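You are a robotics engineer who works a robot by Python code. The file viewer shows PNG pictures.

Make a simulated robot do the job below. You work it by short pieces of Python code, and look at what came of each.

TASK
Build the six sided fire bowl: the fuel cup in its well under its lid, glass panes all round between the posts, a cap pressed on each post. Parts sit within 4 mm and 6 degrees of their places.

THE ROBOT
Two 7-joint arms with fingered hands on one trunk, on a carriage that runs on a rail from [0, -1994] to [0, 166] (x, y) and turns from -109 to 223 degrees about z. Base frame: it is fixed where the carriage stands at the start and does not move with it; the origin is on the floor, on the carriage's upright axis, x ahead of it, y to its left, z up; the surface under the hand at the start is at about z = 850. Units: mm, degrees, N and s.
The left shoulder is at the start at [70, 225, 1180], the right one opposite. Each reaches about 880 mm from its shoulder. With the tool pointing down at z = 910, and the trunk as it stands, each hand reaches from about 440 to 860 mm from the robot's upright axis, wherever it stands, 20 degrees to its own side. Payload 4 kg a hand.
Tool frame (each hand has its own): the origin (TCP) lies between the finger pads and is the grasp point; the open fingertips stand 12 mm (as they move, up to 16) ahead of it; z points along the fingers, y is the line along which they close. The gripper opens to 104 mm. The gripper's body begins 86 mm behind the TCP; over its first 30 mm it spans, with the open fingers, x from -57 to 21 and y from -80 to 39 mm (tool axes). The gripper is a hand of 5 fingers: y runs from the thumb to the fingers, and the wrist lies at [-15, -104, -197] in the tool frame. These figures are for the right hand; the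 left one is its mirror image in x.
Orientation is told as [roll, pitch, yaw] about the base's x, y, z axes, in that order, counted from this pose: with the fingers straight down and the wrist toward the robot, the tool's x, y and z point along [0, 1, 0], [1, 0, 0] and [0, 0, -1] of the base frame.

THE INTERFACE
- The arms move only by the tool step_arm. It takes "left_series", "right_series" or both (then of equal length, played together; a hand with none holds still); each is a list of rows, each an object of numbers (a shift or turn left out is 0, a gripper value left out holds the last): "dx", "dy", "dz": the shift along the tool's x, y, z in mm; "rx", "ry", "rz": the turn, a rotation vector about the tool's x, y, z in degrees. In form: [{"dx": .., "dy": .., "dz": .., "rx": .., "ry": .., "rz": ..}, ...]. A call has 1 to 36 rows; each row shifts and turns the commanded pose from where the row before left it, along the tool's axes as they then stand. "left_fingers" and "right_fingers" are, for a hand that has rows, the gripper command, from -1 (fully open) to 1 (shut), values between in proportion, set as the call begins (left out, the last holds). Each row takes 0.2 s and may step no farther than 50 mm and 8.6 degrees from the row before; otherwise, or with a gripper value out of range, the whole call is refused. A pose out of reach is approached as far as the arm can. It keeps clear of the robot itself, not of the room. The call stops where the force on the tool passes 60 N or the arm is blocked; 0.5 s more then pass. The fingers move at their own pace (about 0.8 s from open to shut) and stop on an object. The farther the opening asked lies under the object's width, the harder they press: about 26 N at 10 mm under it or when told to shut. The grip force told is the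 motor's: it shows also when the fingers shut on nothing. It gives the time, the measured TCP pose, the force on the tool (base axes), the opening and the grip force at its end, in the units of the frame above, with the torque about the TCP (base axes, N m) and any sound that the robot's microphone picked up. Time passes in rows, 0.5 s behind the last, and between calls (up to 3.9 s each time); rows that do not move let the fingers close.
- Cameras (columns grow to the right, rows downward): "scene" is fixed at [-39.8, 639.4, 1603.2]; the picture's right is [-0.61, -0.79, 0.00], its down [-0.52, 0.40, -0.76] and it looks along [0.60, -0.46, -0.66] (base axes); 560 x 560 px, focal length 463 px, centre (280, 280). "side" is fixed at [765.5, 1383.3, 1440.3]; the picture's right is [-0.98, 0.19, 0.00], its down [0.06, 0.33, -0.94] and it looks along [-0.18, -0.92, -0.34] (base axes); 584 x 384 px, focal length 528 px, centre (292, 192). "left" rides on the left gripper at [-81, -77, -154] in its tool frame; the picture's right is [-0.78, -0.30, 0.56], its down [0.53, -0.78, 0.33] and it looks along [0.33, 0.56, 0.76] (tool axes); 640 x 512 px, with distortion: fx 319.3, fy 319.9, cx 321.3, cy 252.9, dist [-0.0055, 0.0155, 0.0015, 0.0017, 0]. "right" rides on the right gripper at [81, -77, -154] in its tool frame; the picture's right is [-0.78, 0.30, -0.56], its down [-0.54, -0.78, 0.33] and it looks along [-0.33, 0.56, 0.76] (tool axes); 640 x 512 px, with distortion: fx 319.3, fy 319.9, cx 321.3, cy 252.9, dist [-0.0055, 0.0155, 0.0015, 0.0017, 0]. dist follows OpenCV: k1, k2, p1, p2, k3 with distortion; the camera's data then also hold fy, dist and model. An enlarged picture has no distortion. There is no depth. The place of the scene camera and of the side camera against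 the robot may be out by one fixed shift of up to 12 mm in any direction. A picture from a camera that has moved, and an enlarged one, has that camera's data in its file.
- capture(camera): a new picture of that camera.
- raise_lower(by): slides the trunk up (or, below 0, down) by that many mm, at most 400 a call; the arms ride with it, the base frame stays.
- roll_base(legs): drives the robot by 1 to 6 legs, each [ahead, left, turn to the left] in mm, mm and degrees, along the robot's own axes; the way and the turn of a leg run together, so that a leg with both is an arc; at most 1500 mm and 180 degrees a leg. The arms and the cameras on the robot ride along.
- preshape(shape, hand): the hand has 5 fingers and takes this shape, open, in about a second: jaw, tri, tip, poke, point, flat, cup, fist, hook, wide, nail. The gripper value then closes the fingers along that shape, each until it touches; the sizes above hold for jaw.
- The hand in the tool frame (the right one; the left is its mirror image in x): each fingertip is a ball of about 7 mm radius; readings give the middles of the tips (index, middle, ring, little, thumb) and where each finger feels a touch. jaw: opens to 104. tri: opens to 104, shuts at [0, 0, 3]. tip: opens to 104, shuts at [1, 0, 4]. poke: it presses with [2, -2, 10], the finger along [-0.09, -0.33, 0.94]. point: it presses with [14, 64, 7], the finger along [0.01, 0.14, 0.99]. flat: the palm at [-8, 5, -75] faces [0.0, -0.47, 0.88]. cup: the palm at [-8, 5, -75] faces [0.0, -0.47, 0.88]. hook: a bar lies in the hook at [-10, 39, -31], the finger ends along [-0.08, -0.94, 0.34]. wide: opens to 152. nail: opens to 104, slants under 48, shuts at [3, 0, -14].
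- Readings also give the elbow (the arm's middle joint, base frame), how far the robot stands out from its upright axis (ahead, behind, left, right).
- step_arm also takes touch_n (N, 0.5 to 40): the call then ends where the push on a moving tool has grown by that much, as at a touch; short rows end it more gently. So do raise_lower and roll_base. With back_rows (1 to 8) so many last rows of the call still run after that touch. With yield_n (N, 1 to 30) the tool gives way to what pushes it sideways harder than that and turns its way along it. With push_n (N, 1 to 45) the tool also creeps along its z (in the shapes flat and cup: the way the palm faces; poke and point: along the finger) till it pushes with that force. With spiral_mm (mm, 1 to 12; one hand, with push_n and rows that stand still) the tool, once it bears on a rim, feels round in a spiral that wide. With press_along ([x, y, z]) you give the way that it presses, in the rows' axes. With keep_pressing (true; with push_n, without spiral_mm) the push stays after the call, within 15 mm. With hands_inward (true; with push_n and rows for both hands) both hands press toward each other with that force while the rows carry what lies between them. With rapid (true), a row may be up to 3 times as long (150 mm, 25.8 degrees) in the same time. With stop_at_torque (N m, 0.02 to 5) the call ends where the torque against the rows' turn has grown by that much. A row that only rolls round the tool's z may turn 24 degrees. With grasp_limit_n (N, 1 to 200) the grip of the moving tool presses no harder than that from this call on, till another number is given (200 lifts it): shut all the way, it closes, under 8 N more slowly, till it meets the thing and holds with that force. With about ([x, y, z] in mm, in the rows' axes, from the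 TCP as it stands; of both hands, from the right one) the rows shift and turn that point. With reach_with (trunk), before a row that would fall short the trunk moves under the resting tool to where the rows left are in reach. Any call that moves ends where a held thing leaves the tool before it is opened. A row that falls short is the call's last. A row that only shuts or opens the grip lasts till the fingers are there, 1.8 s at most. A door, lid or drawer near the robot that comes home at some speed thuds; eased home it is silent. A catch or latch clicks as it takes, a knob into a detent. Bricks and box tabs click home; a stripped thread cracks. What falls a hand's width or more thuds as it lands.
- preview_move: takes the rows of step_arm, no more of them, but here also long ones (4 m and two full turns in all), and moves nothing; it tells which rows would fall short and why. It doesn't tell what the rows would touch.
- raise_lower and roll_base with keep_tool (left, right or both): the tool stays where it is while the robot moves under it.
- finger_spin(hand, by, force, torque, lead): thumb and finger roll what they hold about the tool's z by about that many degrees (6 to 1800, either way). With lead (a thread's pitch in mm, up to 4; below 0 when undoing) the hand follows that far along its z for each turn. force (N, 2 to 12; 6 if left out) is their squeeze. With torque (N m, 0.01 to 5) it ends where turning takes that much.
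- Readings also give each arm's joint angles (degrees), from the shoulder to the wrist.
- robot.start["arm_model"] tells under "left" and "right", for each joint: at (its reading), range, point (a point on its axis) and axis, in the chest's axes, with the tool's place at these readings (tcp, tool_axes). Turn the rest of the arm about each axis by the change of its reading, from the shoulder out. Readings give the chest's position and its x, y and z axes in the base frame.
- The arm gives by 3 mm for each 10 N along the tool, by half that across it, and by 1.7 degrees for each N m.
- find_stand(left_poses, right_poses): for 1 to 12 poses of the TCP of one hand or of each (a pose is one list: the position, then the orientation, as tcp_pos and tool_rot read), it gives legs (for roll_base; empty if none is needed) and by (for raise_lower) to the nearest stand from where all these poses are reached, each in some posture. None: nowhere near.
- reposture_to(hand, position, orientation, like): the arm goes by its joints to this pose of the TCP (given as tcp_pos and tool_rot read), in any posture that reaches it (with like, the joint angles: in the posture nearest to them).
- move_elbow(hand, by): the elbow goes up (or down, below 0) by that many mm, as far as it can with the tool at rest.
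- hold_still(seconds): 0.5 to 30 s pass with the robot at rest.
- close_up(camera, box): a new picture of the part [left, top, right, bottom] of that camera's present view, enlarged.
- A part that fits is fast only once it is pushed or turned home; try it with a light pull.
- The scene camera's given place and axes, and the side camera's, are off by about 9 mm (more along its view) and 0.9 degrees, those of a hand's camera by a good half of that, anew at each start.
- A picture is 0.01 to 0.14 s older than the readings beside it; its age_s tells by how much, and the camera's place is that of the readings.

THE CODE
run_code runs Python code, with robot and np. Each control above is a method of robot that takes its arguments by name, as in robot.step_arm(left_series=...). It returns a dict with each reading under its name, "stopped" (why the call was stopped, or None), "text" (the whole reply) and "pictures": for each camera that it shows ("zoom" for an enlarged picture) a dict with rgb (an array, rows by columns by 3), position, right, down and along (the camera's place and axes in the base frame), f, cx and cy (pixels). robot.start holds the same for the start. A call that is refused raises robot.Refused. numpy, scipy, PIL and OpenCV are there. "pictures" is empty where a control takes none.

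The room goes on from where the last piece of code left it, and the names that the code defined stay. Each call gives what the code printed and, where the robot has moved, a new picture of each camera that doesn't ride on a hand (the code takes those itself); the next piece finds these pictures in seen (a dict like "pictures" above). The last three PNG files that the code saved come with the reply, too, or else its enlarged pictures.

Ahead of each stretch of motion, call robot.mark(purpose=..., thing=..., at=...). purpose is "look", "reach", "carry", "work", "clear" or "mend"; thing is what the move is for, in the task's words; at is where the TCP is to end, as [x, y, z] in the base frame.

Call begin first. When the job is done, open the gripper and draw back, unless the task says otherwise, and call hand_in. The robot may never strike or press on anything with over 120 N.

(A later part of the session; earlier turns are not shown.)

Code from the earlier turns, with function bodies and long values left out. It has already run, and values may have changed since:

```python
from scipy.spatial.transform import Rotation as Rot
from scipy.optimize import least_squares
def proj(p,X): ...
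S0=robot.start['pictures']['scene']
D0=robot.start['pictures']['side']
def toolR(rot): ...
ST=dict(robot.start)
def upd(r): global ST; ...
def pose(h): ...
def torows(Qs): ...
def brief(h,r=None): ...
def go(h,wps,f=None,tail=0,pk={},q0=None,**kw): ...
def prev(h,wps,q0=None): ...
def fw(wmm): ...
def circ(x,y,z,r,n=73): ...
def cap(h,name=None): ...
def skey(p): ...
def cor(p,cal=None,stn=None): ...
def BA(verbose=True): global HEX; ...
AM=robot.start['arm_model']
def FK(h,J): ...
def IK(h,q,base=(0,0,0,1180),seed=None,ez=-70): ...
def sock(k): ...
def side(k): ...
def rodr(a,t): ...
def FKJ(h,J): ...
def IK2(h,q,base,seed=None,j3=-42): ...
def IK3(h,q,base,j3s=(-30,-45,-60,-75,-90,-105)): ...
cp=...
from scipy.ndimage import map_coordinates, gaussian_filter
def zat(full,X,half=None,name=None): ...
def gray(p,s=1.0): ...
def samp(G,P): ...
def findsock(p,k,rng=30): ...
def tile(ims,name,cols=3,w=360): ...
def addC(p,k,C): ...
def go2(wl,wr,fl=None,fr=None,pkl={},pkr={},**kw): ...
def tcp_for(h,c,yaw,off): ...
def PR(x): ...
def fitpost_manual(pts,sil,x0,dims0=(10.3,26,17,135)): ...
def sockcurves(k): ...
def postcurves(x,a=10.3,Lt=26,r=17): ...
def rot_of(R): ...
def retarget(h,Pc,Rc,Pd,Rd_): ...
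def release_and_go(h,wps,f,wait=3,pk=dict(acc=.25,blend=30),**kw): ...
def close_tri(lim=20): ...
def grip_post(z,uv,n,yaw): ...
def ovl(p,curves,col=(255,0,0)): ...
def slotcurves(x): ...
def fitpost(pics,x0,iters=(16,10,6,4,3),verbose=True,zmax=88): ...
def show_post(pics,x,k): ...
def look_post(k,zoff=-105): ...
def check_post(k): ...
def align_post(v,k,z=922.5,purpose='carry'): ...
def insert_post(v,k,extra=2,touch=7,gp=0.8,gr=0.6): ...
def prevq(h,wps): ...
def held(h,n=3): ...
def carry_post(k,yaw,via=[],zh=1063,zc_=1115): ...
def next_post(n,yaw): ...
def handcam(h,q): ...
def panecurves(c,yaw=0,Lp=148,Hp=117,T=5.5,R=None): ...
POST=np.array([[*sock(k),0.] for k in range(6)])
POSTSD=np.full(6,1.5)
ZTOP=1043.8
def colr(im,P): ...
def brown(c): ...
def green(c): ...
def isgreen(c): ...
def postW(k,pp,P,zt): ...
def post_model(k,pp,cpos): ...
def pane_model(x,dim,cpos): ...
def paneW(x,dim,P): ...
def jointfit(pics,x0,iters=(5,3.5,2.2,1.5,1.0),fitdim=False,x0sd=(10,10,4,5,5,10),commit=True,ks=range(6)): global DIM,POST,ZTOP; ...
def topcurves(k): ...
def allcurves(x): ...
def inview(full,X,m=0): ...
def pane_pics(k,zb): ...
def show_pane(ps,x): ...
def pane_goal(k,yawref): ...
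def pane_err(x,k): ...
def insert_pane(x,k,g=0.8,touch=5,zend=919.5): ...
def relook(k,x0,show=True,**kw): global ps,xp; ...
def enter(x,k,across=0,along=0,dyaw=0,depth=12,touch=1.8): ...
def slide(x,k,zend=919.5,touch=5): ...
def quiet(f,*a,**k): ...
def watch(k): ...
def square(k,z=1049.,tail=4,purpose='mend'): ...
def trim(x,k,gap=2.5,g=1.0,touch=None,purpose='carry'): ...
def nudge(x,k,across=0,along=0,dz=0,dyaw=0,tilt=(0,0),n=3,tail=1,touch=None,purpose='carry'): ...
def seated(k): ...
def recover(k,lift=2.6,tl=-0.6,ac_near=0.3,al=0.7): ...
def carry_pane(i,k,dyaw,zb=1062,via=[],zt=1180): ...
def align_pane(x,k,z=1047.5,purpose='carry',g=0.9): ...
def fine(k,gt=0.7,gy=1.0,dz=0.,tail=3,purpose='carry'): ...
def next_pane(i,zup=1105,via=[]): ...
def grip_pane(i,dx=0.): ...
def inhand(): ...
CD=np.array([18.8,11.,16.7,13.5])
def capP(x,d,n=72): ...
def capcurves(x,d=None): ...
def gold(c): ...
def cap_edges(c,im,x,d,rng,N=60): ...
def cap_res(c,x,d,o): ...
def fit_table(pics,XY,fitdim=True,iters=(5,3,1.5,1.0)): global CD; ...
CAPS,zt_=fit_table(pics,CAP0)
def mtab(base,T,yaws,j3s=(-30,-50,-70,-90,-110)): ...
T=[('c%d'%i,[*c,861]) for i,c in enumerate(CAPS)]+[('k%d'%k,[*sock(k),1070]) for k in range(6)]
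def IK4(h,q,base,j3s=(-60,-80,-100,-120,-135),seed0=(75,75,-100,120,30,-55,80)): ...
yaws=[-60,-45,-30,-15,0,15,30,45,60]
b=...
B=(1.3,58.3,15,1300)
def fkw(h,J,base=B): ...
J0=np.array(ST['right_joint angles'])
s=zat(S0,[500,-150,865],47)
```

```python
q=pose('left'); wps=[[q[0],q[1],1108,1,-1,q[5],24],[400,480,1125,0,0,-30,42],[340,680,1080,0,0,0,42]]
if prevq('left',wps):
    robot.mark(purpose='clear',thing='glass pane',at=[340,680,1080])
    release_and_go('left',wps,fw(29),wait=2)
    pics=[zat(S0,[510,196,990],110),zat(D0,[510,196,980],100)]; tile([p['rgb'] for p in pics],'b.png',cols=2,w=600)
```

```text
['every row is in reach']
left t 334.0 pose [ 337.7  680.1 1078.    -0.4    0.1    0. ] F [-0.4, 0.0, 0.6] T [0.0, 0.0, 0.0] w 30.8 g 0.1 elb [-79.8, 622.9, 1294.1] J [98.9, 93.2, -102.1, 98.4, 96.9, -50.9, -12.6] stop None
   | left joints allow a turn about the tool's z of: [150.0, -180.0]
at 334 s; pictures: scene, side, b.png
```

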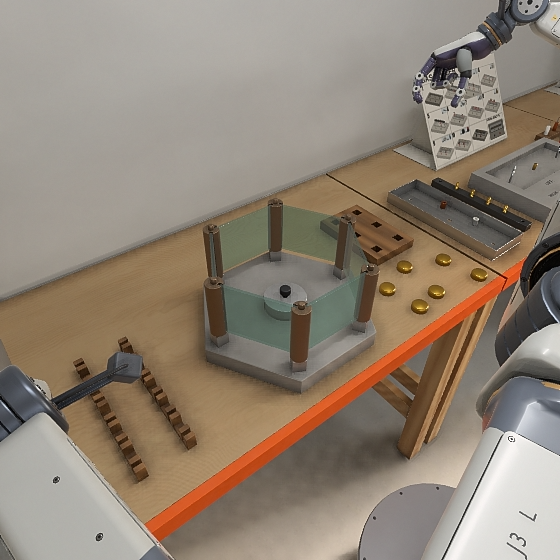

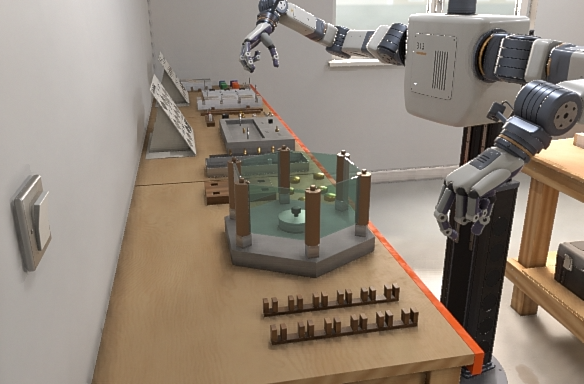

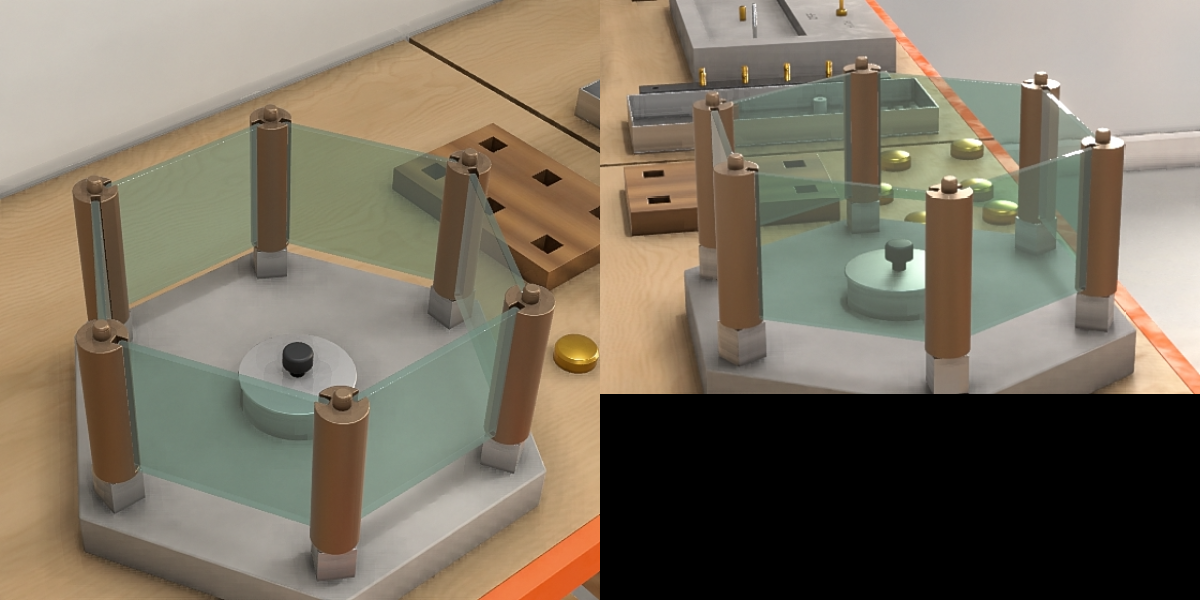

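```python
Rx=cap('right'); P0=POST.copy()
pS=[zat(S0,np.r_[sock(k),1025],47) for k in range(6)]; pD=[zat(D0,np.r_[sock(k),1025],49) for k in range(6)]
pR=[zat(Rx,np.r_[sock(k),1025],54) for k in range(6) if inview(Rx,np.r_[sock(k),1040],-10)]
jointfit(pS+pD+pR,None,iters=(3,2,1.5,1.0)); print((POST-P0).round(1).tolist(),POSTSD)
def crop(p,X,hw,cs=None):
    im=np.asarray(ovl(p,cs) if cs else p['rgb']); u=proj(cor(p),X)[0].astype(int); im=np.pad(im,((hw,hw),(hw,hw),(0,0))); return im[u[1]:u[1]+2*hw,u[0]:u[0]+2*hw]
cs=[circ(*POST[k,:2],ZTOP,17) for k in range(6)]+[circ(*POST[k,:2],ZTOP+10,4.5) for k in range(6)]
tile([crop(pS[k],np.r_[sock(k),1040],95,cs) for k in range(6)]+[crop(pD[k],np.r_[sock(k),1040],80,cs) for k in range(6)],'b.png',cols=6,w=250)
```

```text
{('scene', 'post'): [154, 180], ('side', 'post'): [157, 214], ('right', 'post'): [78, 90]}
post lean [[0.9, 0.8, 1.4], [-0.1, 0.5, -0.3], [0.4, 0.3, 1.4], [0.5, 0.1, -1.4], [0.4, 0.8, 1.1], [1.2, 0.9, 2.6]] ztop 1043.5 stn [-0.   0.   0.  -0.  -0.  -0.   0.1 -0.3  0.6  0.2  0.1 -0.1]
[[-0.2, -0.5, 0.0], [-0.3, -0.6, -1.5], [0.1, -0.7, -0.0], [0.3, 0.1, -0.0], [-0.6, 0.0, -0.0], [-0.3, -0.3, 0.1]] [0.6 0.6 0.6 0.6 0.6 0.6]
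at 334 s; pictures: b.png
```

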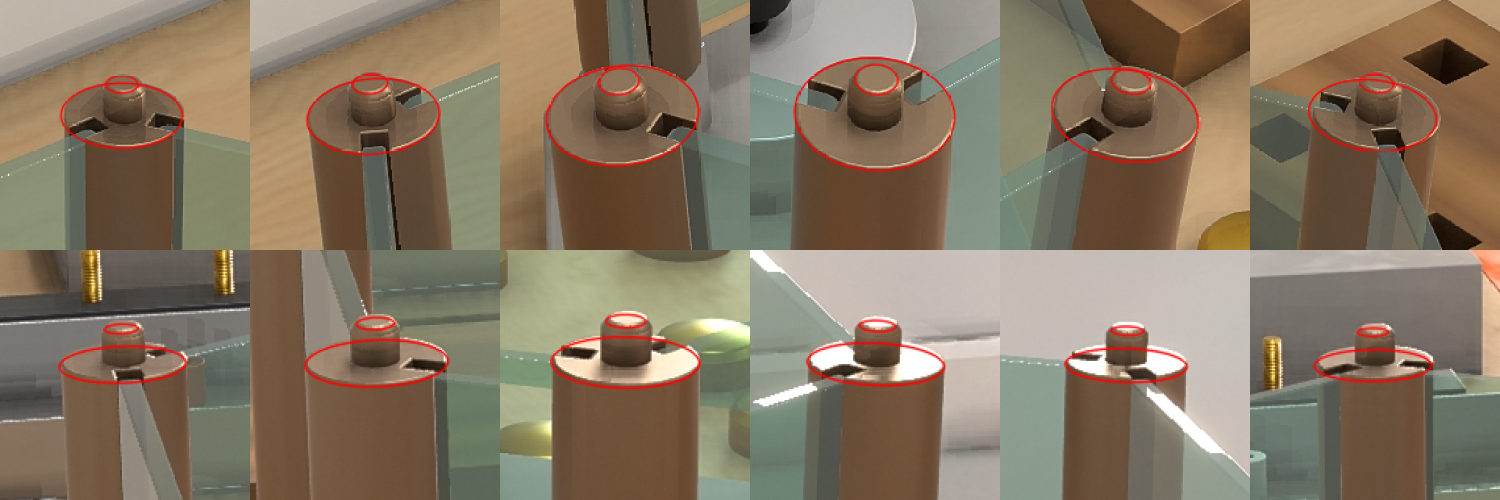

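```python
robot.mark(purpose='reach',thing='cap',at=[float(CAPS[0][0]),float(CAPS[0][1]),862])
t=tcp_for('right',CAPS[0],55,(0,-0.6))
r=upd(robot.reposture_to(hand='right',position=[float(t[0]),float(t[1]),945],orientation=[0,0,55],like=[80,90,-110,126,72,-28,-2])); brief('right',r); print(ST['right_fingertips'],ST['chest position'])
Rx=cap('right'); cv=sum([capcurves(np.r_[c,849.5,0,0]) for c in CAPS],[]); z=zat(Rx,np.r_[CAPS[0],857],70)
tile([ovl(Rx,cv),ovl(z,cv)],'b.png',cols=2,w=560)
```

```text
right t 337.8 pose [ 463.1 -146.4  945.1   -0.1    0.    55.1] F [-0.8, -0.6, -0.3] T [-0.01, 0.0, -0.03] w 62.6 g 0.0 elb [236.2, -465.4, 1285.0] J [86.8, 89.2, -118.3, 124.7, 70.8, -27.5, -0.1] stop None
[[8.8, 38.9, 4.3], [-9.3, 37.6, 4.2], [-24.4, -7.1, -55.6], [-36.9, -7.6, -62.6], [0.5, -39.0, 2.5]] [1.0, 57.5, 1296.9]
at 338 s; pictures: scene, side, b.png
```

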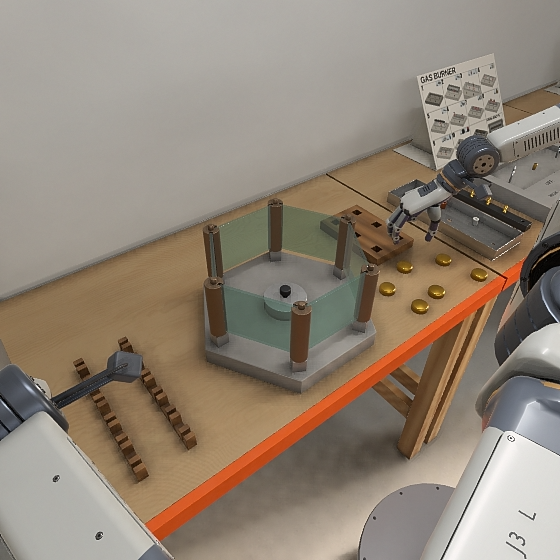

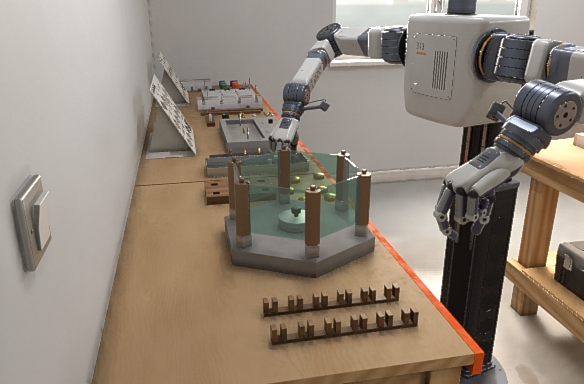

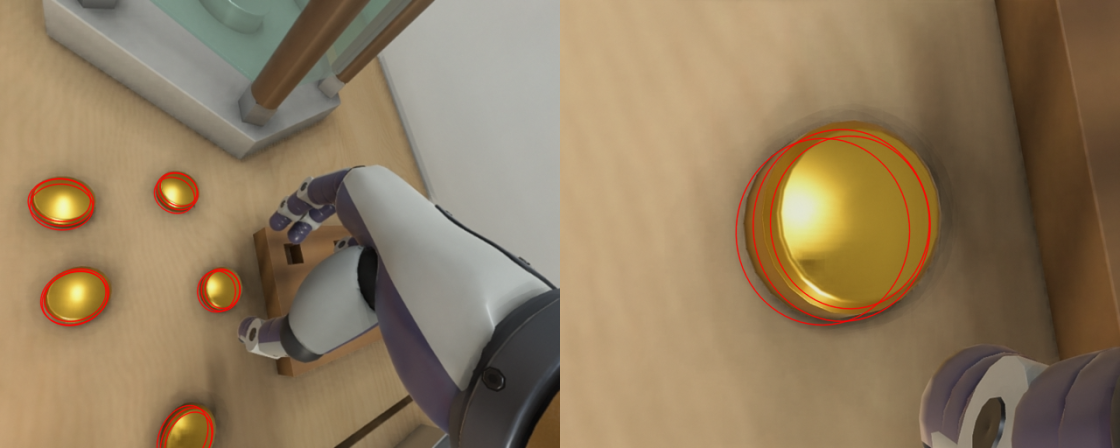

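```python
pp=[zat(Rx,np.r_[c,857],60) for c in CAPS[[0,3,4,5,1]]]
CH,zh=fit_table(pp,CAPS[[0,3,4,5,1]],fitdim=False); print((CH-CAPS[[0,3,4,5,1]]).round(1).tolist())
pp2=[zat(S0,np.r_[c,857],47) for c in CAPS[[0,4]]]+[zat(S0,[380,-260,857],47),zat(S0,[400,-55,857],47)]
CS,zs_=fit_table(pp2,CAPS,fitdim=False)
def W6(p,z,y): return [p[0],p[1],z,0,0,y]
print(prevq('right',[W6(CAPS[0],861,55),W6(CAPS[0],900,55),W6([480,-120],1000,55),W6([500,-40],1100,55),W6(sock(2),1100,55),W6(sock(2),1052,55)]))
tile([ovl(pp[0],capcurves(np.r_[CH[0],zh,0,0]))],'b.png',cols=1,w=300)
```

```text
[('right', 0, 41, 51), ('right', 1, 46, 53), ('right', 2, 52, 60), ('right', 3, 38, 52), ('right', 4, 26, 32)]
[[464.8, -146.5], [435.1, -51.4], [358.9, -134.9], [350.5, -65.6], [424.0, -246.9]] [ 18.73   9.75  16.69  13.46 850.93]
[[1.4, 0.9], [1.2, 0.5], [1.6, 1.1], [1.4, 0.6], [1.9, 1.6]]
[('scene', 0, 55, 57), ('scene', 1, 50, 53), ('scene', 3, 55, 57), ('scene', 4, 55, 56), ('scene', 5, 41, 42), ('scene', 0, 55, 58), ('scene', 1, 55, 57), ('scene', 2, 38, 39), ('scene', 3, 19, 20), ('scene', 4, 56, 58), ('scene', 5, 55, 58), ('scene', 1, 56, 58), ('scene', 2, 54, 58), ('scene', 4, 56, 58), ('scene', 5, 24, 25), ('scene', 0, 55, 57), ('scene', 1, 34, 35), ('scene', 3, 55, 57), ('scene', 4, 54, 56), ('scene', 5, 55, 57)]
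[[462.6, -146.7], [421.4, -247.4], [331.7, -269.1], [433.3, -51.0], [356.6, -135.1], [348.4, -65.0]] [ 18.73   9.75  16.7   13.46 849.82]
['every row is in reach']
True
at 338 s; pictures: scene, side, b.png
```

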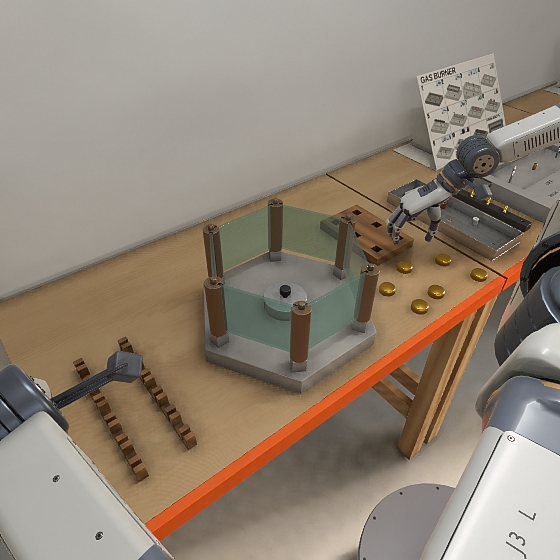

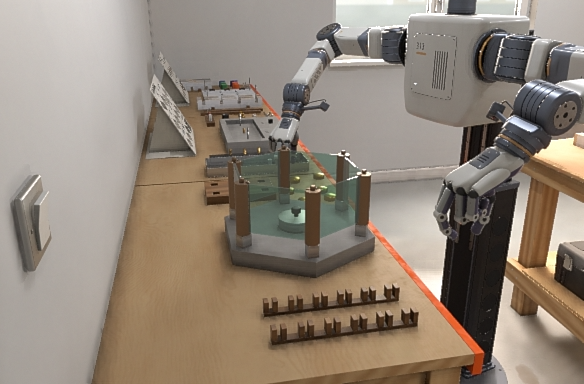

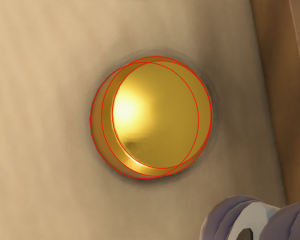

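```python
CAPS=(CAPS+CS)/2+[0.7,0.3]
def cap_in_hand(x0,show=True,free=False,extra=[]):
    Rx=cap('right'); z=zat(Rx,np.r_[x0[:2],x0[2]+7],70); c=cor(z); im=gaussian_filter(np.asarray(z['rgb'],float),(0.9,0.9,0)); x0=np.array(x0,float); v=x0.copy(); sd=np.array([6,6,3,3 if free else .01,3 if free else .01])
    for rng in(5,3,1.5,1):
        o=cap_edges(c,im,v,CD,rng,N=120)
        def res(v): r=cap_res(c,v,CD,o); fs=max(1,rng); return np.r_[np.sign(r)*fs*np.sqrt(np.log1p((r/fs)**2))*0.5,(v-x0)/sd]
        s=least_squares(res,v); v=s.x
    e=np.sqrt(np.diag(np.linalg.inv(s.jac.T@s.jac))); q=pose('right'); R=toolR(q[3:])
    print('cap',v.round(1),'+-',e.round(1),'inl',int((np.abs(cap_res(c,v,CD,o))<1.2).sum()),len(o[0]),'in tool',(R.T@(v[:3]-q[:3])).round(1))
    if show: tile([ovl(z,capcurves(v))]+extra,'b.png',cols=1+len(extra),w=420)
    return v
t=tcp_for('right',CAPS[0],55,(0,-0.6))
go('right',[W6(t,863,55)+[14]],f=fw(52),tail=2); print(ST['right_fingertips'])
s=zat(S0,np.r_[CAPS[0],865],24)
v=cap_in_hand([*CAPS[0],850,0,0],extra=[s['rgb']])
```

```text
right t 339.9 pose [ 465.3 -147.2  862.5    0.     0.    55.1] F [0.2, 0.0, 0.4] T [-0.04, -0.03, 0.0] w 50.9 g 0.0 elb [283.0, -443.0, 1267.7] J [74.2, 80.0, -119.9, 114.9, 51.6, -14.6, 15.9] stop None
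   | left_mean force: [-0.13, 0.28, 0.15]
   | right_mean force: [-0.15, -0.16, 0.82]
   | right joints allow a turn about the tool's z of: [0.0, 0.0]
[[9.5, 33.4, 4.1], [-9.8, 32.3, 4.2], [-25.4, -7.0, -55.4], [-35.5, -8.3, -62.4], [-0.3, -34.0, 3.0]]
cap [ 465.  -144.   852.3   -0.    -0. ] +- [0.3 0.1 0.5 0.  0. ] inl 90 108 in tool [ 2.1  2.4 10.2]
at 340 s; pictures: scene, side, b.png
```

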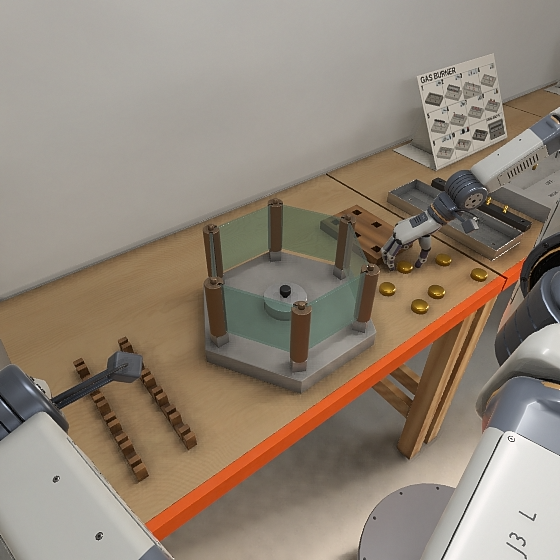

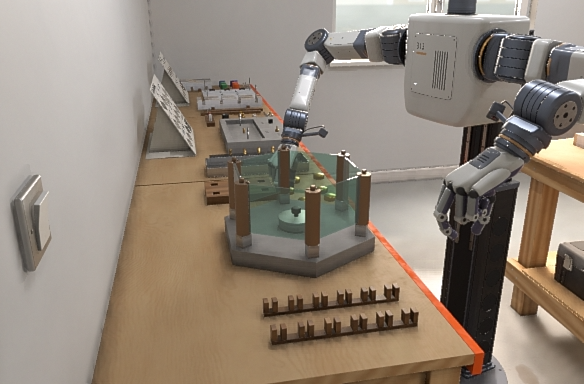

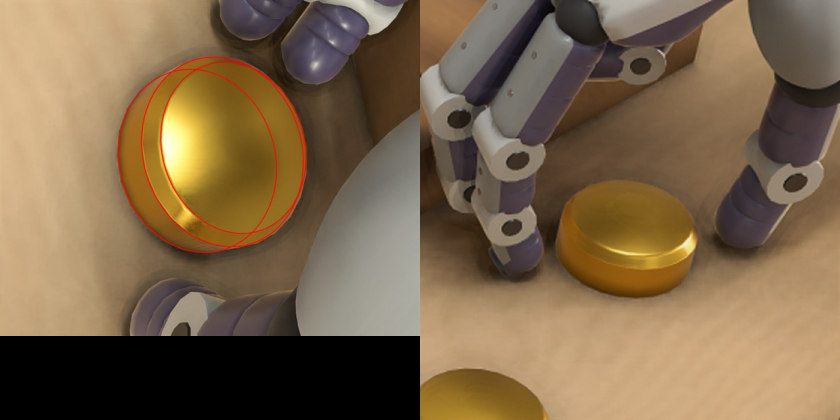

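```python
def sph(c,X,r=7):
    d=X-c['position']; d/=np.linalg.norm(d); a=np.cross(d,[0,0,1.]); a/=np.linalg.norm(a); b=np.cross(d,a); t=np.linspace(0,2*np.pi,40); return X+r*(np.outer(np.cos(t),a)+np.outer(np.sin(t),b))
def tipsW(h='right'):
    q=pose(h); return q[:3]+np.array(ST[h+'_fingertips'])[[0,1,4]]@toolR(q[3:]).T
Rx=cap('right'); z=zat(Rx,np.r_[CAPS[0],857],80); d=zat(D0,np.r_[CAPS[0],865],24)
tile([ovl(p,[sph(cor(p),X) for X in tipsW()]+capcurves(np.r_[CAPS[0],850,0,0])) for p in(z,s,d)],'b.png',cols=3,w=500); print(tipsW().round(1))
```

```text
[[ 476.6 -114.4  858.4]
 [ 491.8 -126.3  858.3]
 [ 446.1 -175.3  859.5]]
at 340 s; pictures: b.png
```

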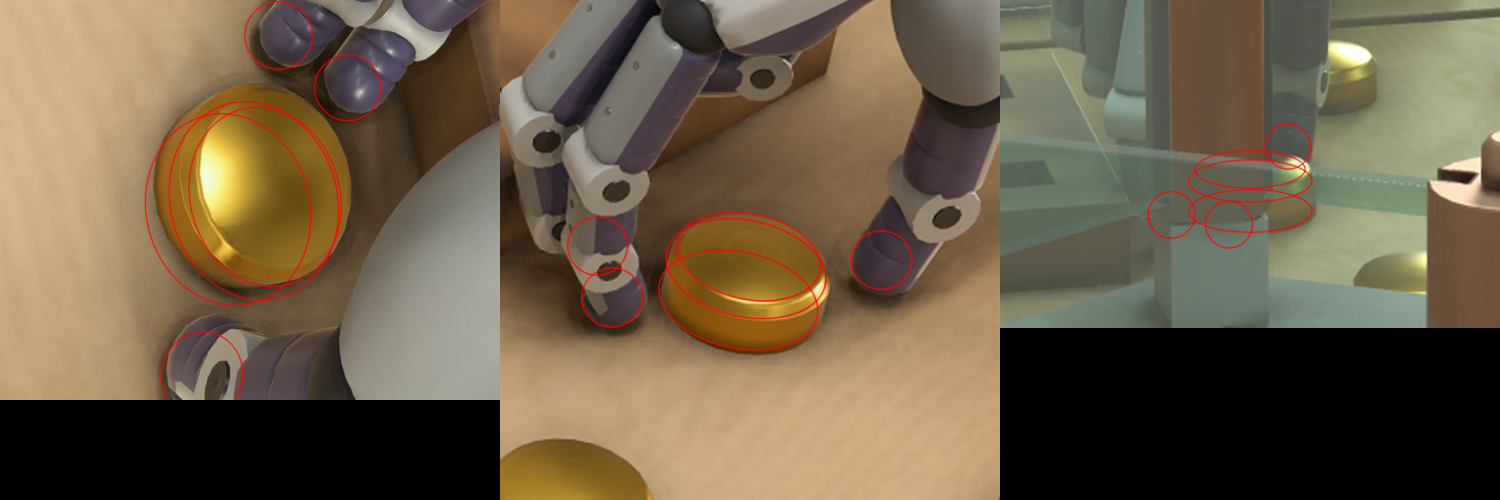

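```python
r=upd(robot.step_arm(right_series=[{'dx':0}]*6,right_fingers=1,grasp_limit_n=24)); brief('right',r); print(ST['right_fingertips'])
s=zat(S0,np.r_[CAPS[0],865],24)
v=cap_in_hand([*CAPS[0],851,0,0],extra=[ovl(s,capcurves(np.r_[CAPS[0],850,0,0]))])
```

```text
right t 341.8 pose [ 465.4 -147.2  862.5    0.     0.    55.1] F [-0.2, -1.3, 0.6] T [0.0, -0.02, 0.0] w 27.0 g 24.2 elb [283.0, -443.0, 1267.7] J [74.1, 80.0, -119.9, 114.9, 51.6, -14.6, 16.0] stop None
   | left_mean force: [-0.04, -0.07, -0.01]
   | right_mean force: [-0.02, 0.05, 0.59]
   | right_touch: [[8.2, 17.9, 2.2], [-6.9, 15.0, 4.5], -, -, [1.7, -17.2, 1.1]]
   | right joints allow a turn about the tool's z of: [0.0, 0.0]
[[9.0, 22.0, 3.9], [-8.3, 19.3, 2.4], [-23.9, -7.0, -60.7], [-35.9, -7.7, -67.2], [-0.4, -21.8, 2.4]]
cap [ 464.5 -143.7  854.2   -0.    -0. ] +- [0.3 0.1 0.5 0.  0. ] inl 73 95 in tool [2.7 2.4 8.3]
at 342 s; pictures: scene, side, b.png
```

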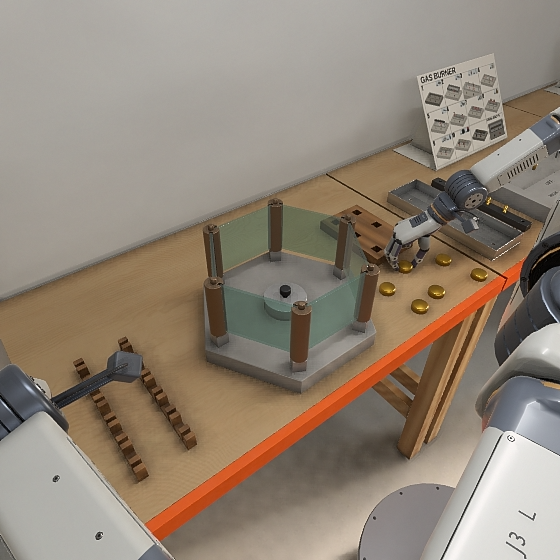

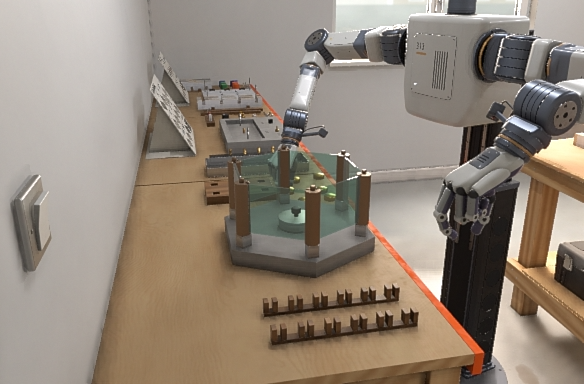

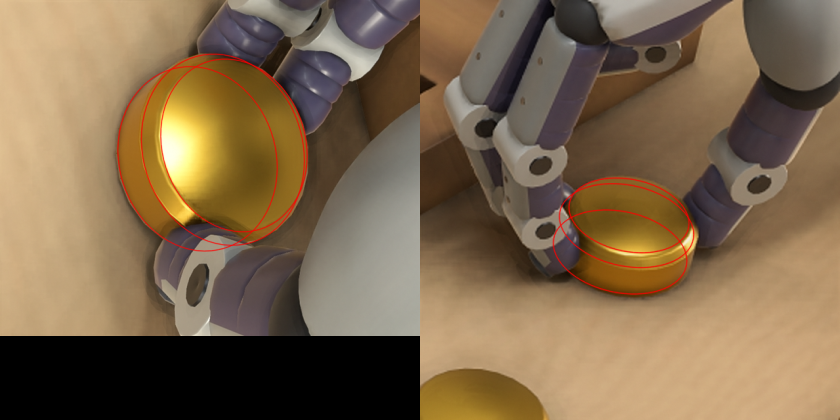

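```python
def fit_cap(pics,x0,sd=(5,5,3,3,3),iters=(5,3,1.5,1.0)):
    IM=[gaussian_filter(np.asarray(p['rgb'],float),(0.9,0.9,0)) for p in pics]; C=[cor(p) for p in pics]; x0=np.array(x0,float); v=x0.copy(); sd=np.array(sd,float)
    for rng in iters:
        obs=[(ip,cap_edges(C[ip],IM[ip],v,CD,rng,N=100)) for ip in range(len(pics))]; obs=[o for o in obs if o[1] is not None]
        def res(v):
            r=np.concatenate([cap_res(C[ip],v,CD,o) for ip,o in obs]); fs=max(1,rng); return np.r_[np.sign(r)*fs*np.sqrt(np.log1p((r/fs)**2))*0.5,(v-x0)/sd]
        s=least_squares(res,v,max_nfev=15); v=s.x
    e=np.sqrt(np.diag(np.linalg.inv(s.jac.T@s.jac)))
    print('cap',v.round(2),'+-',e.round(2),[(pics[ip]['cam'],int((np.abs(cap_res(C[ip],v,CD,o))<1.2).sum()),len(o[0])) for ip,o in obs]); return v
def look_cap(k,x0,post=True,show=True,hand=True):
    global xc,cp,ZTOP
    X=np.r_[POST[k,:2],1045]; cp=[zat(S0,X,47),zat(D0,X,49)]
    if post: z0=ZTOP; quiet(jointfit,cp,None,iters=(2,1.5,1.0),ks=[k]); ZTOP=z0
    xc=fit_cap(cp,x0); print('post',POST[k].round(2),'cap-post',(xc[:2]-POST[k,:2]).round(2),'bottom above post top',round(xc[2]-ZTOP,2))
    q=pose('right'); print('in tool',(toolR(q[3:]).T@(xc[:3]-q[:3])).round(1))
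    if show:
        cs=capcurves(xc)+[circ(*POST[k,:2],ZTOP,17)]; ims=[crop(p,X+[0,0,8],110,cs) for p in cp]+[crop(p,X+[0,0,8],110) for p in cp]
        if hand: Rx=cap('right'); ims.append(np.asarray(zat(Rx,X+[0,0,12],80)['rgb'])[:,64:576])
        tile(ims,'b.png',cols=len(ims),w=300)
    return xc
def carry_cap(k,yaw,via,off,zb=1060.,zt=1100):
    q=pose('right'); t=tcp_for('right',POST[k,:2],yaw,off[:2])
    wps=[[q[0],q[1],905,0,0,q[5],16]]+via+[[*t,zt,0,0,yaw,36],[*t,zb+off[2],0,0,yaw,8]]
    if not prevq('right',wps+[[*t,1040+off[2],0,0,yaw]]): return None
    robot.mark(purpose='carry',thing='cap',at=[float(t[0]),float(t[1]),float(ZTOP+off[2])])
    go('right',wps,tail=3,pk=dict(acc=.22,blend=50)); return np.r_[POST[k,:2],zb,0,0]
x0=carry_cap(2,55,[[480,-125,1010,0,0,55,36],[500,-40,1110,0,0,55,42]],(1.2,-0.6,12.3))
if x0 is not None: look_cap(2,x0)
```

```text
['every row is in reach']
right t 347.6 pose [ 512.1  361.2 1073.3    0.     0.    55.1] F [-0.3, 0.0, -0.4] T [0.02, 0.01, 0.0] w 26.6 g 23.9 elb [454.1, -51.3, 1323.8] J [94.5, 2.7, -100.5, 80.1, 69.4, -52.7, 47.7] stop None
   | left_mean force: [-0.27, -0.17, 0.05]
   | right_mean force: [-0.34, 0.14, -0.63]
   | right_touch: [[8.3, 18.1, 3.0], [-8.0, 13.9, 3.3], -, -, [1.9, -17.0, 0.7]]
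   | right joints allow a turn about the tool's z of: [80.0, -80.0]
cap [ 510.16  363.02 1062.52   -0.89   -1.58] +- [0.25 0.19 0.22 0.87 0.84] [('scene', 78, 85), ('side', 32, 33)]
post [510.03 361.38   1.35] cap-post [0.13 1.64] bottom above post top 18.99
in tool [ 2.6  0.4 10.8]
at 348 s; pictures: scene, side, b.png
```

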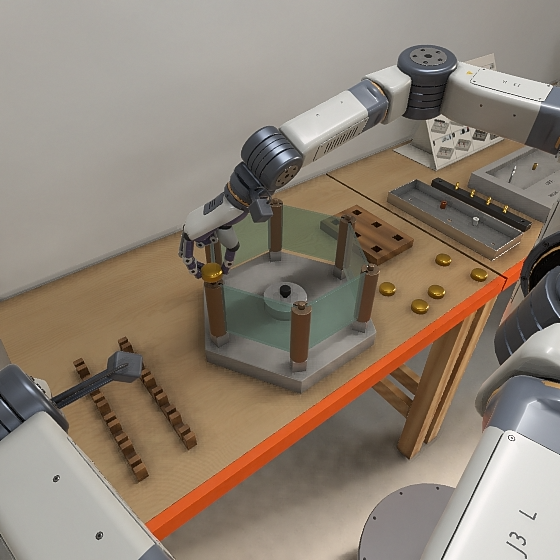

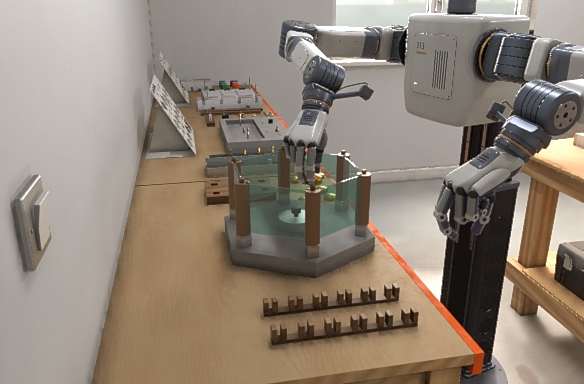

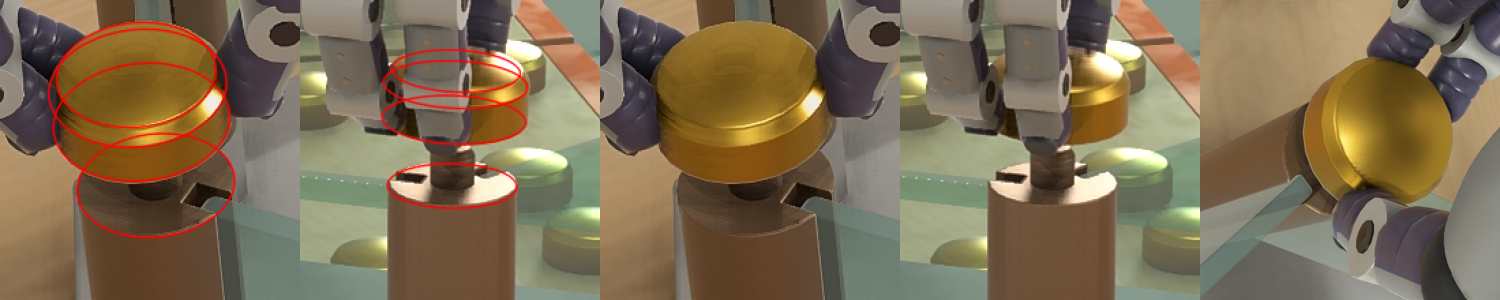

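```python
def lower_cap(k,g=0.85,touch=3,zend=-1.5,tilt=0.5):
    q=pose('right'); Rc=Rot.from_rotvec(np.radians([xc[3],xc[4],0])*tilt).as_matrix(); d=g*(POST[k,:2]-xc[:2]); h=xc[2]-ZTOP
    a=retarget('right',xc[:3],Rc,np.r_[xc[:2]+d,ZTOP+min(h,14)],np.eye(3)); h2=min(h,14)-zend; n=int(np.ceil(h2/2.))
    Qs=[q,q+(a-q)*np.array([.7,.7,.4,.7,.7,.7]),a]+[a-[0,0,h2*(i+1)/n,0,0,0] for i in range(n)]
    robot.mark(purpose='carry',thing='cap',at=[float(a[0]),float(a[1]),float(q[2]-h)])
    r=upd(robot.step_arm(right_series=torows(np.array(Qs)),touch_n=touch)); brief('right',r); print(r.get('sound'),[l for l in r['text'].split('\n') if 'sound' in l or 'heard' in l or 'click' in l])
    return np.r_[POST[k,:2],xc[2]+pose('right')[2]-q[2],0,0]
x0=lower_cap(2); print(x0); look_cap(2,x0,post=False)
```

```text
right t 350.4 pose [ 514.   360.5 1056.1    1.    -0.1   54.9] F [-0.1, 0.6, -1.0] T [0.1, -0.02, 0.03] w 25.1 g 24.3 elb [456.0, -49.6, 1307.1] J [92.3, 3.1, -100.9, 79.7, 67.8, -51.0, 48.0] stop stopped in row 10 (right hand): the force on the tool changed by as much as was asked; the commanded pose now lies on the row's line, as far along as the tool got
   | right_touch: [[7.8, 19.2, 2.9], [-7.8, 14.3, 3.0], -, -, [0.8, -17.3, 0.5]]
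   | right joints allow a turn about the tool's z of: [80.0, -80.0]
   | heard: snap
   | stopped in row 10 (right hand): the force on the tool changed by as much as was asked; the commanded pose now lies on the row's line, as far along as the tool got
None ['heard: snap']
[ 510.03  361.38 1045.32    0.      0.  ]
cap [ 511.7   362.03 1044.53    0.21    0.2 ] +- [0.29 0.2  0.25 0.88 0.85] [('scene', 78, 87), ('side', 26, 31)]
post [510.03 361.38   1.35] cap-post [1.67 0.64] bottom above post top 0.99
in tool [ 2.6 -0.1 11.6]
at 350 s; pictures: scene, side, b.png
```

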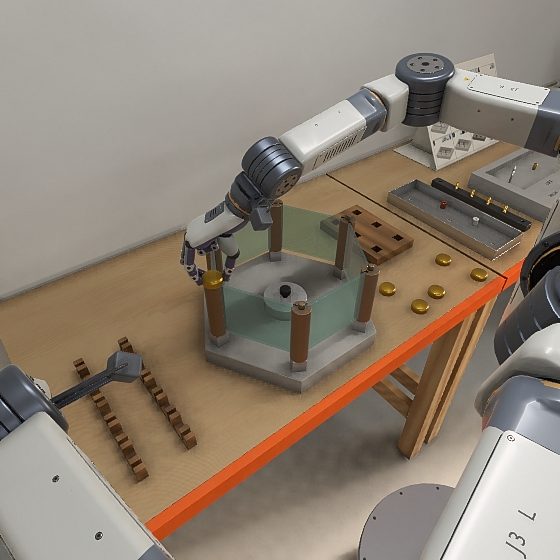

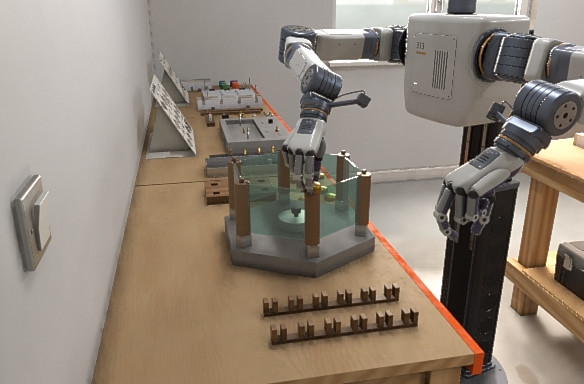

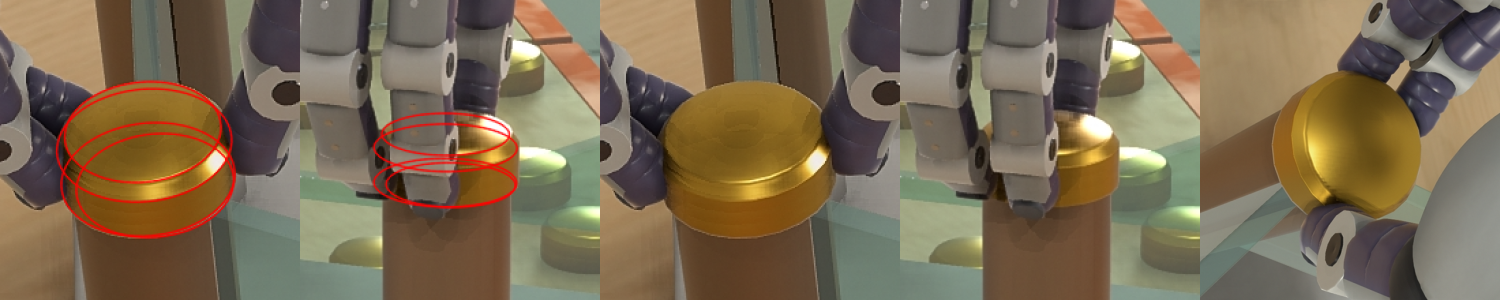

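```python
def press_cap(k,d=(0,0),F=15,n=5):
    q=pose('right'); a=q.copy(); a[:2]+=d
    robot.mark(purpose='work',thing='cap',at=[float(a[0]),float(a[1]),float(q[2]-1)])
    r=upd(robot.step_arm(right_series=torows(np.array([q,a]))+[{'dx':0}]*n,push_n=F)); brief('right',r); return r
r=press_cap(2,d=-0.6*(xc[:2]-POST[2,:2])); print(r['text']); look_cap(2,xc,post=False)
```

```text
right t 351.7 pose [ 513.5  360.2 1053.7    1.1   -0.5   54.8] F [-0.3, -0.1, 14.2] T [0.12, -0.02, -0.05] w 25.5 g 24.5 elb [457.6, -49.2, 1306.6] J [91.8, 3.0, -100.8, 79.4, 67.3, -50.7, 48.1] stop None
   | left_mean force: [-0.4, 0.04, 0.09]
   | right_mean force: [-0.11, -0.4, 12.89]
   | right_touch: [[6.9, 17.2, 4.4], [-7.0, 14.0, 2.9], -, -, [0.6, -18.1, 1.4]]
   | right joints allow a turn about the tool's z of: [80.0, -80.0]
t: 351.7
left_tcp_pos: [335.5, 680.2, 1078.3]
left_tool_rot: [-0.4, 0.3, 0.1]
left_force: [0.4, -0.5, 0.1]
left_mean force: [-0.4, 0.04, 0.09]
left_ft_torque: [0.04, 0.01, -0.02]
left_width: 30.8
left_grasp_force: 0.1
left_shape: tri
left_fingertips: [[-8.8, 22.0, 4.0], [8.1, 22.0, 4.6], [24.7, -7.1, -55.2], [35.1, -8.0, -61.9], [0.0, -22.5, 3.3]]
left_joint angles: [102.0, 93.2, -105.2, 98.4, 96.7, -50.8, -12.5]
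left_elbow: [-79.8, 622.9, 1294.1]
right_tcp_pos: [513.5, 360.2, 1053.7]
right_tool_rot: [1.1, -0.5, 54.8]
right_force: [-0.3, -0.1, 14.2]
right_mean force: [-0.11, -0.4, 12.89]
right_ft_torque: [0.12, -0.02, -0.05]
right_width: 25.5
right_grasp_force: 24.5
right_shape: tri
right_fingertips: [[8.6, 20.4, 4.4], [-8.9, 18.0, 3.1], [-24.7, -4.0, -65.7], [-37.1, -4.9, -69.8], [0.2, -22.0, 2.9]]
right_touch: [[6.9, 17.2, 4.4], [-7.0, 14.0, 2.9], -, -, [0.6, -18.1, 1.4]]
right_joint angles: [91.8, 3.0, -100.8, 79.4, 67.3, -50.7, 48.1]
right_elbow: [457.6, -49.2, 1306.6]
right joints allow a turn about the tool's z of: [80.0, -80.0]
trunk travel left (down, up): [-793.0, 147.0]
robot x, y, heading: [-0.6, 58.7, 14.9]
stands out: [632.0, 711.0, 620.0, 2226.0]
chest position: [-1.3, 56.6, 1298.6]
chest axes: [[0.9658, 0.2594, 0.0015], [-0.2594, 0.9658, 0.0007], [-0.0013, -0.001, 1.0]]
cap [ 510.6   362.21 1044.42    0.62    0.07] +- [0.29 0.2  0.26 0.89 0.85] [('scene', 82, 90), ('side', 27, 30)]
post [510.03 361.38   1.35] cap-post [0.57 0.83] bottom above post top 0.88
in tool [ 3.4 -0.1  9.3]
at 352 s; pictures: scene, side, b.png
```

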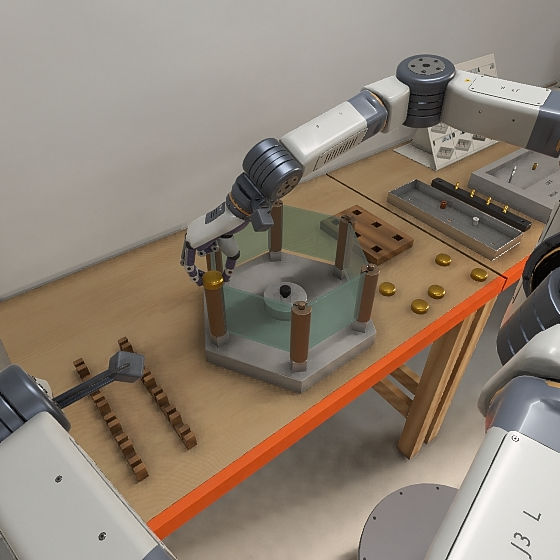

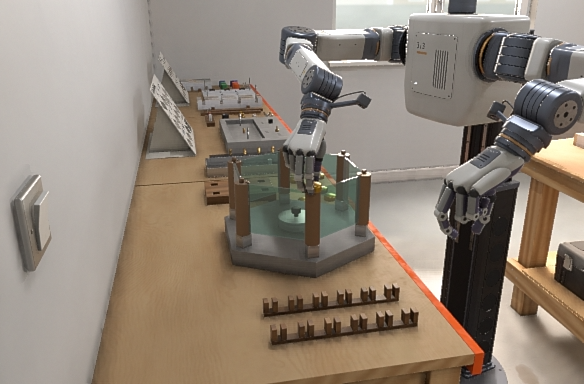

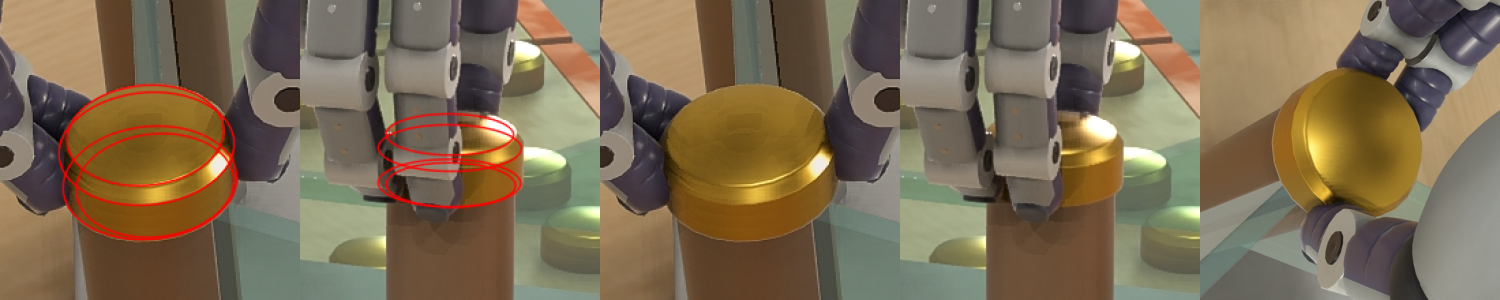

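```python
r=upd(robot.hold_still(seconds=0.5)); brief('right',r)
```

```text
right t 352.2 pose [ 513.5  360.2 1053.7    1.1   -0.5   54.8] F [0.3, 0.2, 13.3] T [0.09, -0.05, -0.03] w 25.5 g 23.5 elb [457.6, -49.2, 1306.6] J [91.8, 3.0, -100.8, 79.5, 67.3, -50.8, 48.2] stop None
   | left_mean force: [-0.29, 0.05, 0.17]
   | right_mean force: [0.25, -0.77, 14.28]
   | right_touch: [[6.7, 16.3, 4.5], [-6.6, 13.4, 2.6], -, -, [0.8, -17.6, 1.5]]
at 352 s; pictures: scene, side
```

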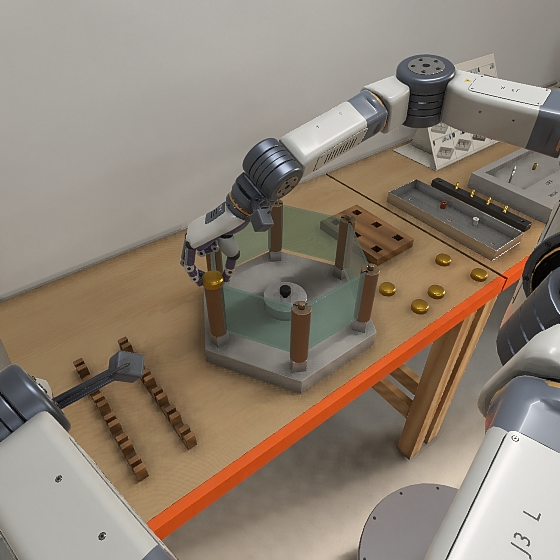

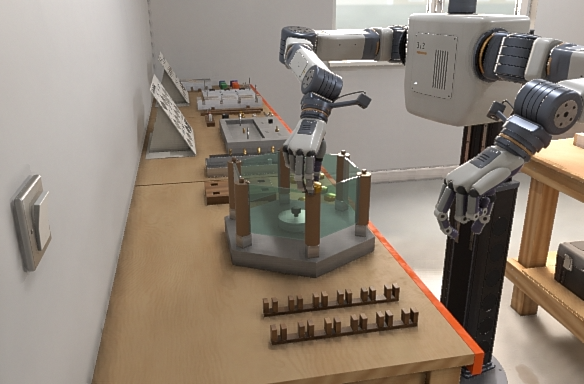

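```python
def pull_cap(k,up=8.5):
    q=pose('right'); robot.mark(purpose='work',thing='cap',at=[float(q[0]),float(q[1]),float(q[2]+3)])
    r=upd(robot.step_arm(right_series=[{'dz':-up*f} for f in(.4,.35,.25)]+[{'dx':0}]*3)); brief('right',r); return r
pull_cap(2); look_cap(2,xc,post=False)
```

```text
right t 353.6 pose [ 514.2  359.3 1055.6    1.2   -0.4   54.8] F [0.2, 0.9, 2.0] T [0.13, -0.06, -0.03] w 24.8 g 24.2 elb [455.1, -51.7, 1303.8] J [91.9, 3.3, -100.6, 79.9, 67.2, -51.0, 48.3] stop None
   | left_mean force: [0.01, -0.15, 0.05]
   | right_mean force: [0.42, 0.47, 3.07]
   | right_touch: [[7.2, 16.2, 3.3], [-7.5, 13.9, 3.4], -, -, [1.0, -18.6, 1.2]]
   | right joints allow a turn about the tool's z of: [80.0, -80.0]
cap [ 510.78  361.59 1044.44    1.14   -0.24] +- [0.24 0.18 0.24 0.84 0.79] [('scene', 81, 89), ('side', 28, 31)]
post [510.03 361.38   1.35] cap-post [0.74 0.21] bottom above post top 0.91
in tool [ 3.9 -0.2 11.2]
at 354 s; pictures: scene, side, b.png
```

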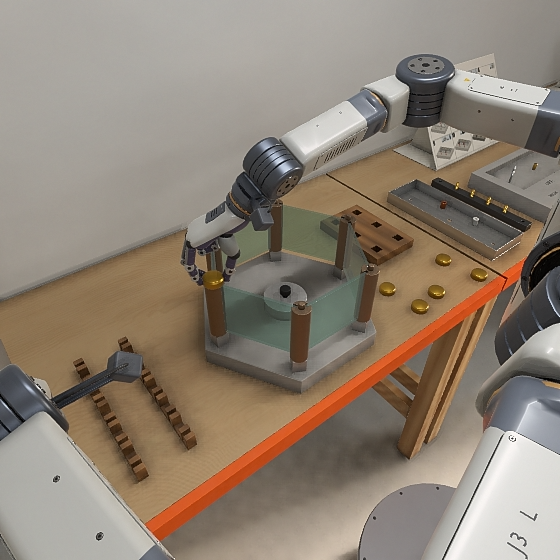

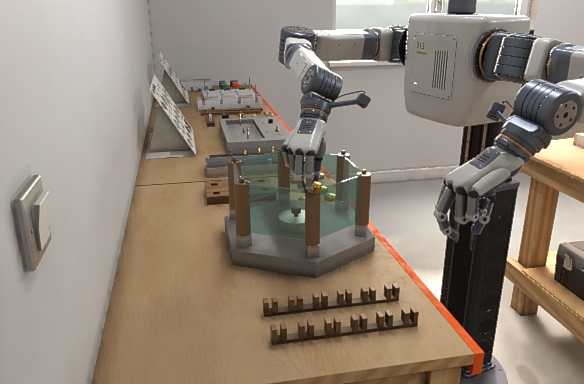

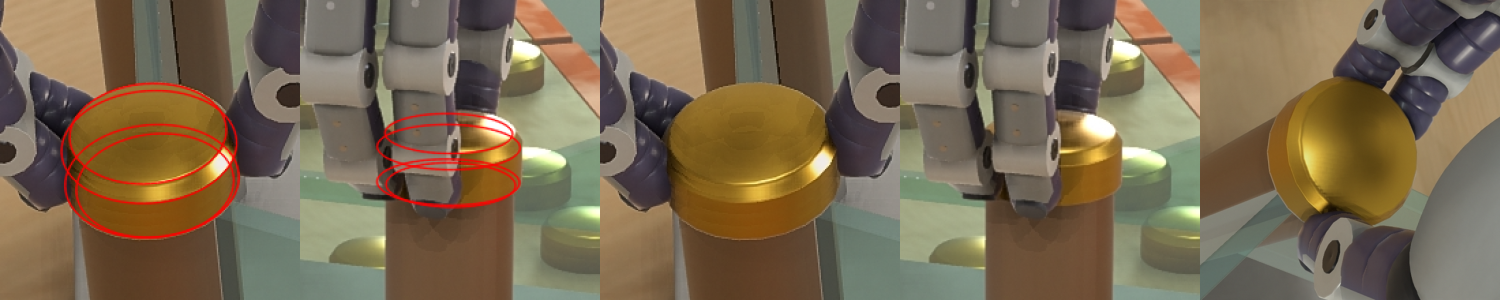

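```python
pull_cap(2,up=5.2); look_cap(2,xc,post=False)
```

```text
right t 354.8 pose [ 512.3  359.6 1057.3    1.1   -0.3   54.8] F [0.5, 0.5, -5.8] T [0.16, -0.09, -0.03] w 24.9 g 24.2 elb [455.8, -54.6, 1307.5] J [92.0, 3.3, -100.4, 80.1, 67.4, -51.4, 48.3] stop None
   | left_mean force: [-0.05, 0.05, -0.28]
   | right_mean force: [0.77, 0.45, -5.35]
   | right_touch: [[7.1, 17.4, 3.1], [-6.4, 15.4, 3.3], -, -, [1.2, -18.1, 1.0]]
   | right joints allow a turn about the tool's z of: [80.0, -80.0]
cap [ 510.44  362.15 1045.      0.79   -0.4 ] +- [0.28 0.19 0.26 0.85 0.84] [('scene', 80, 88), ('side', 27, 31)]
post [510.03 361.38   1.35] cap-post [0.4  0.76] bottom above post top 1.47
in tool [ 2.8  0.9 12.4]
at 355 s; pictures: scene, side, b.png
```

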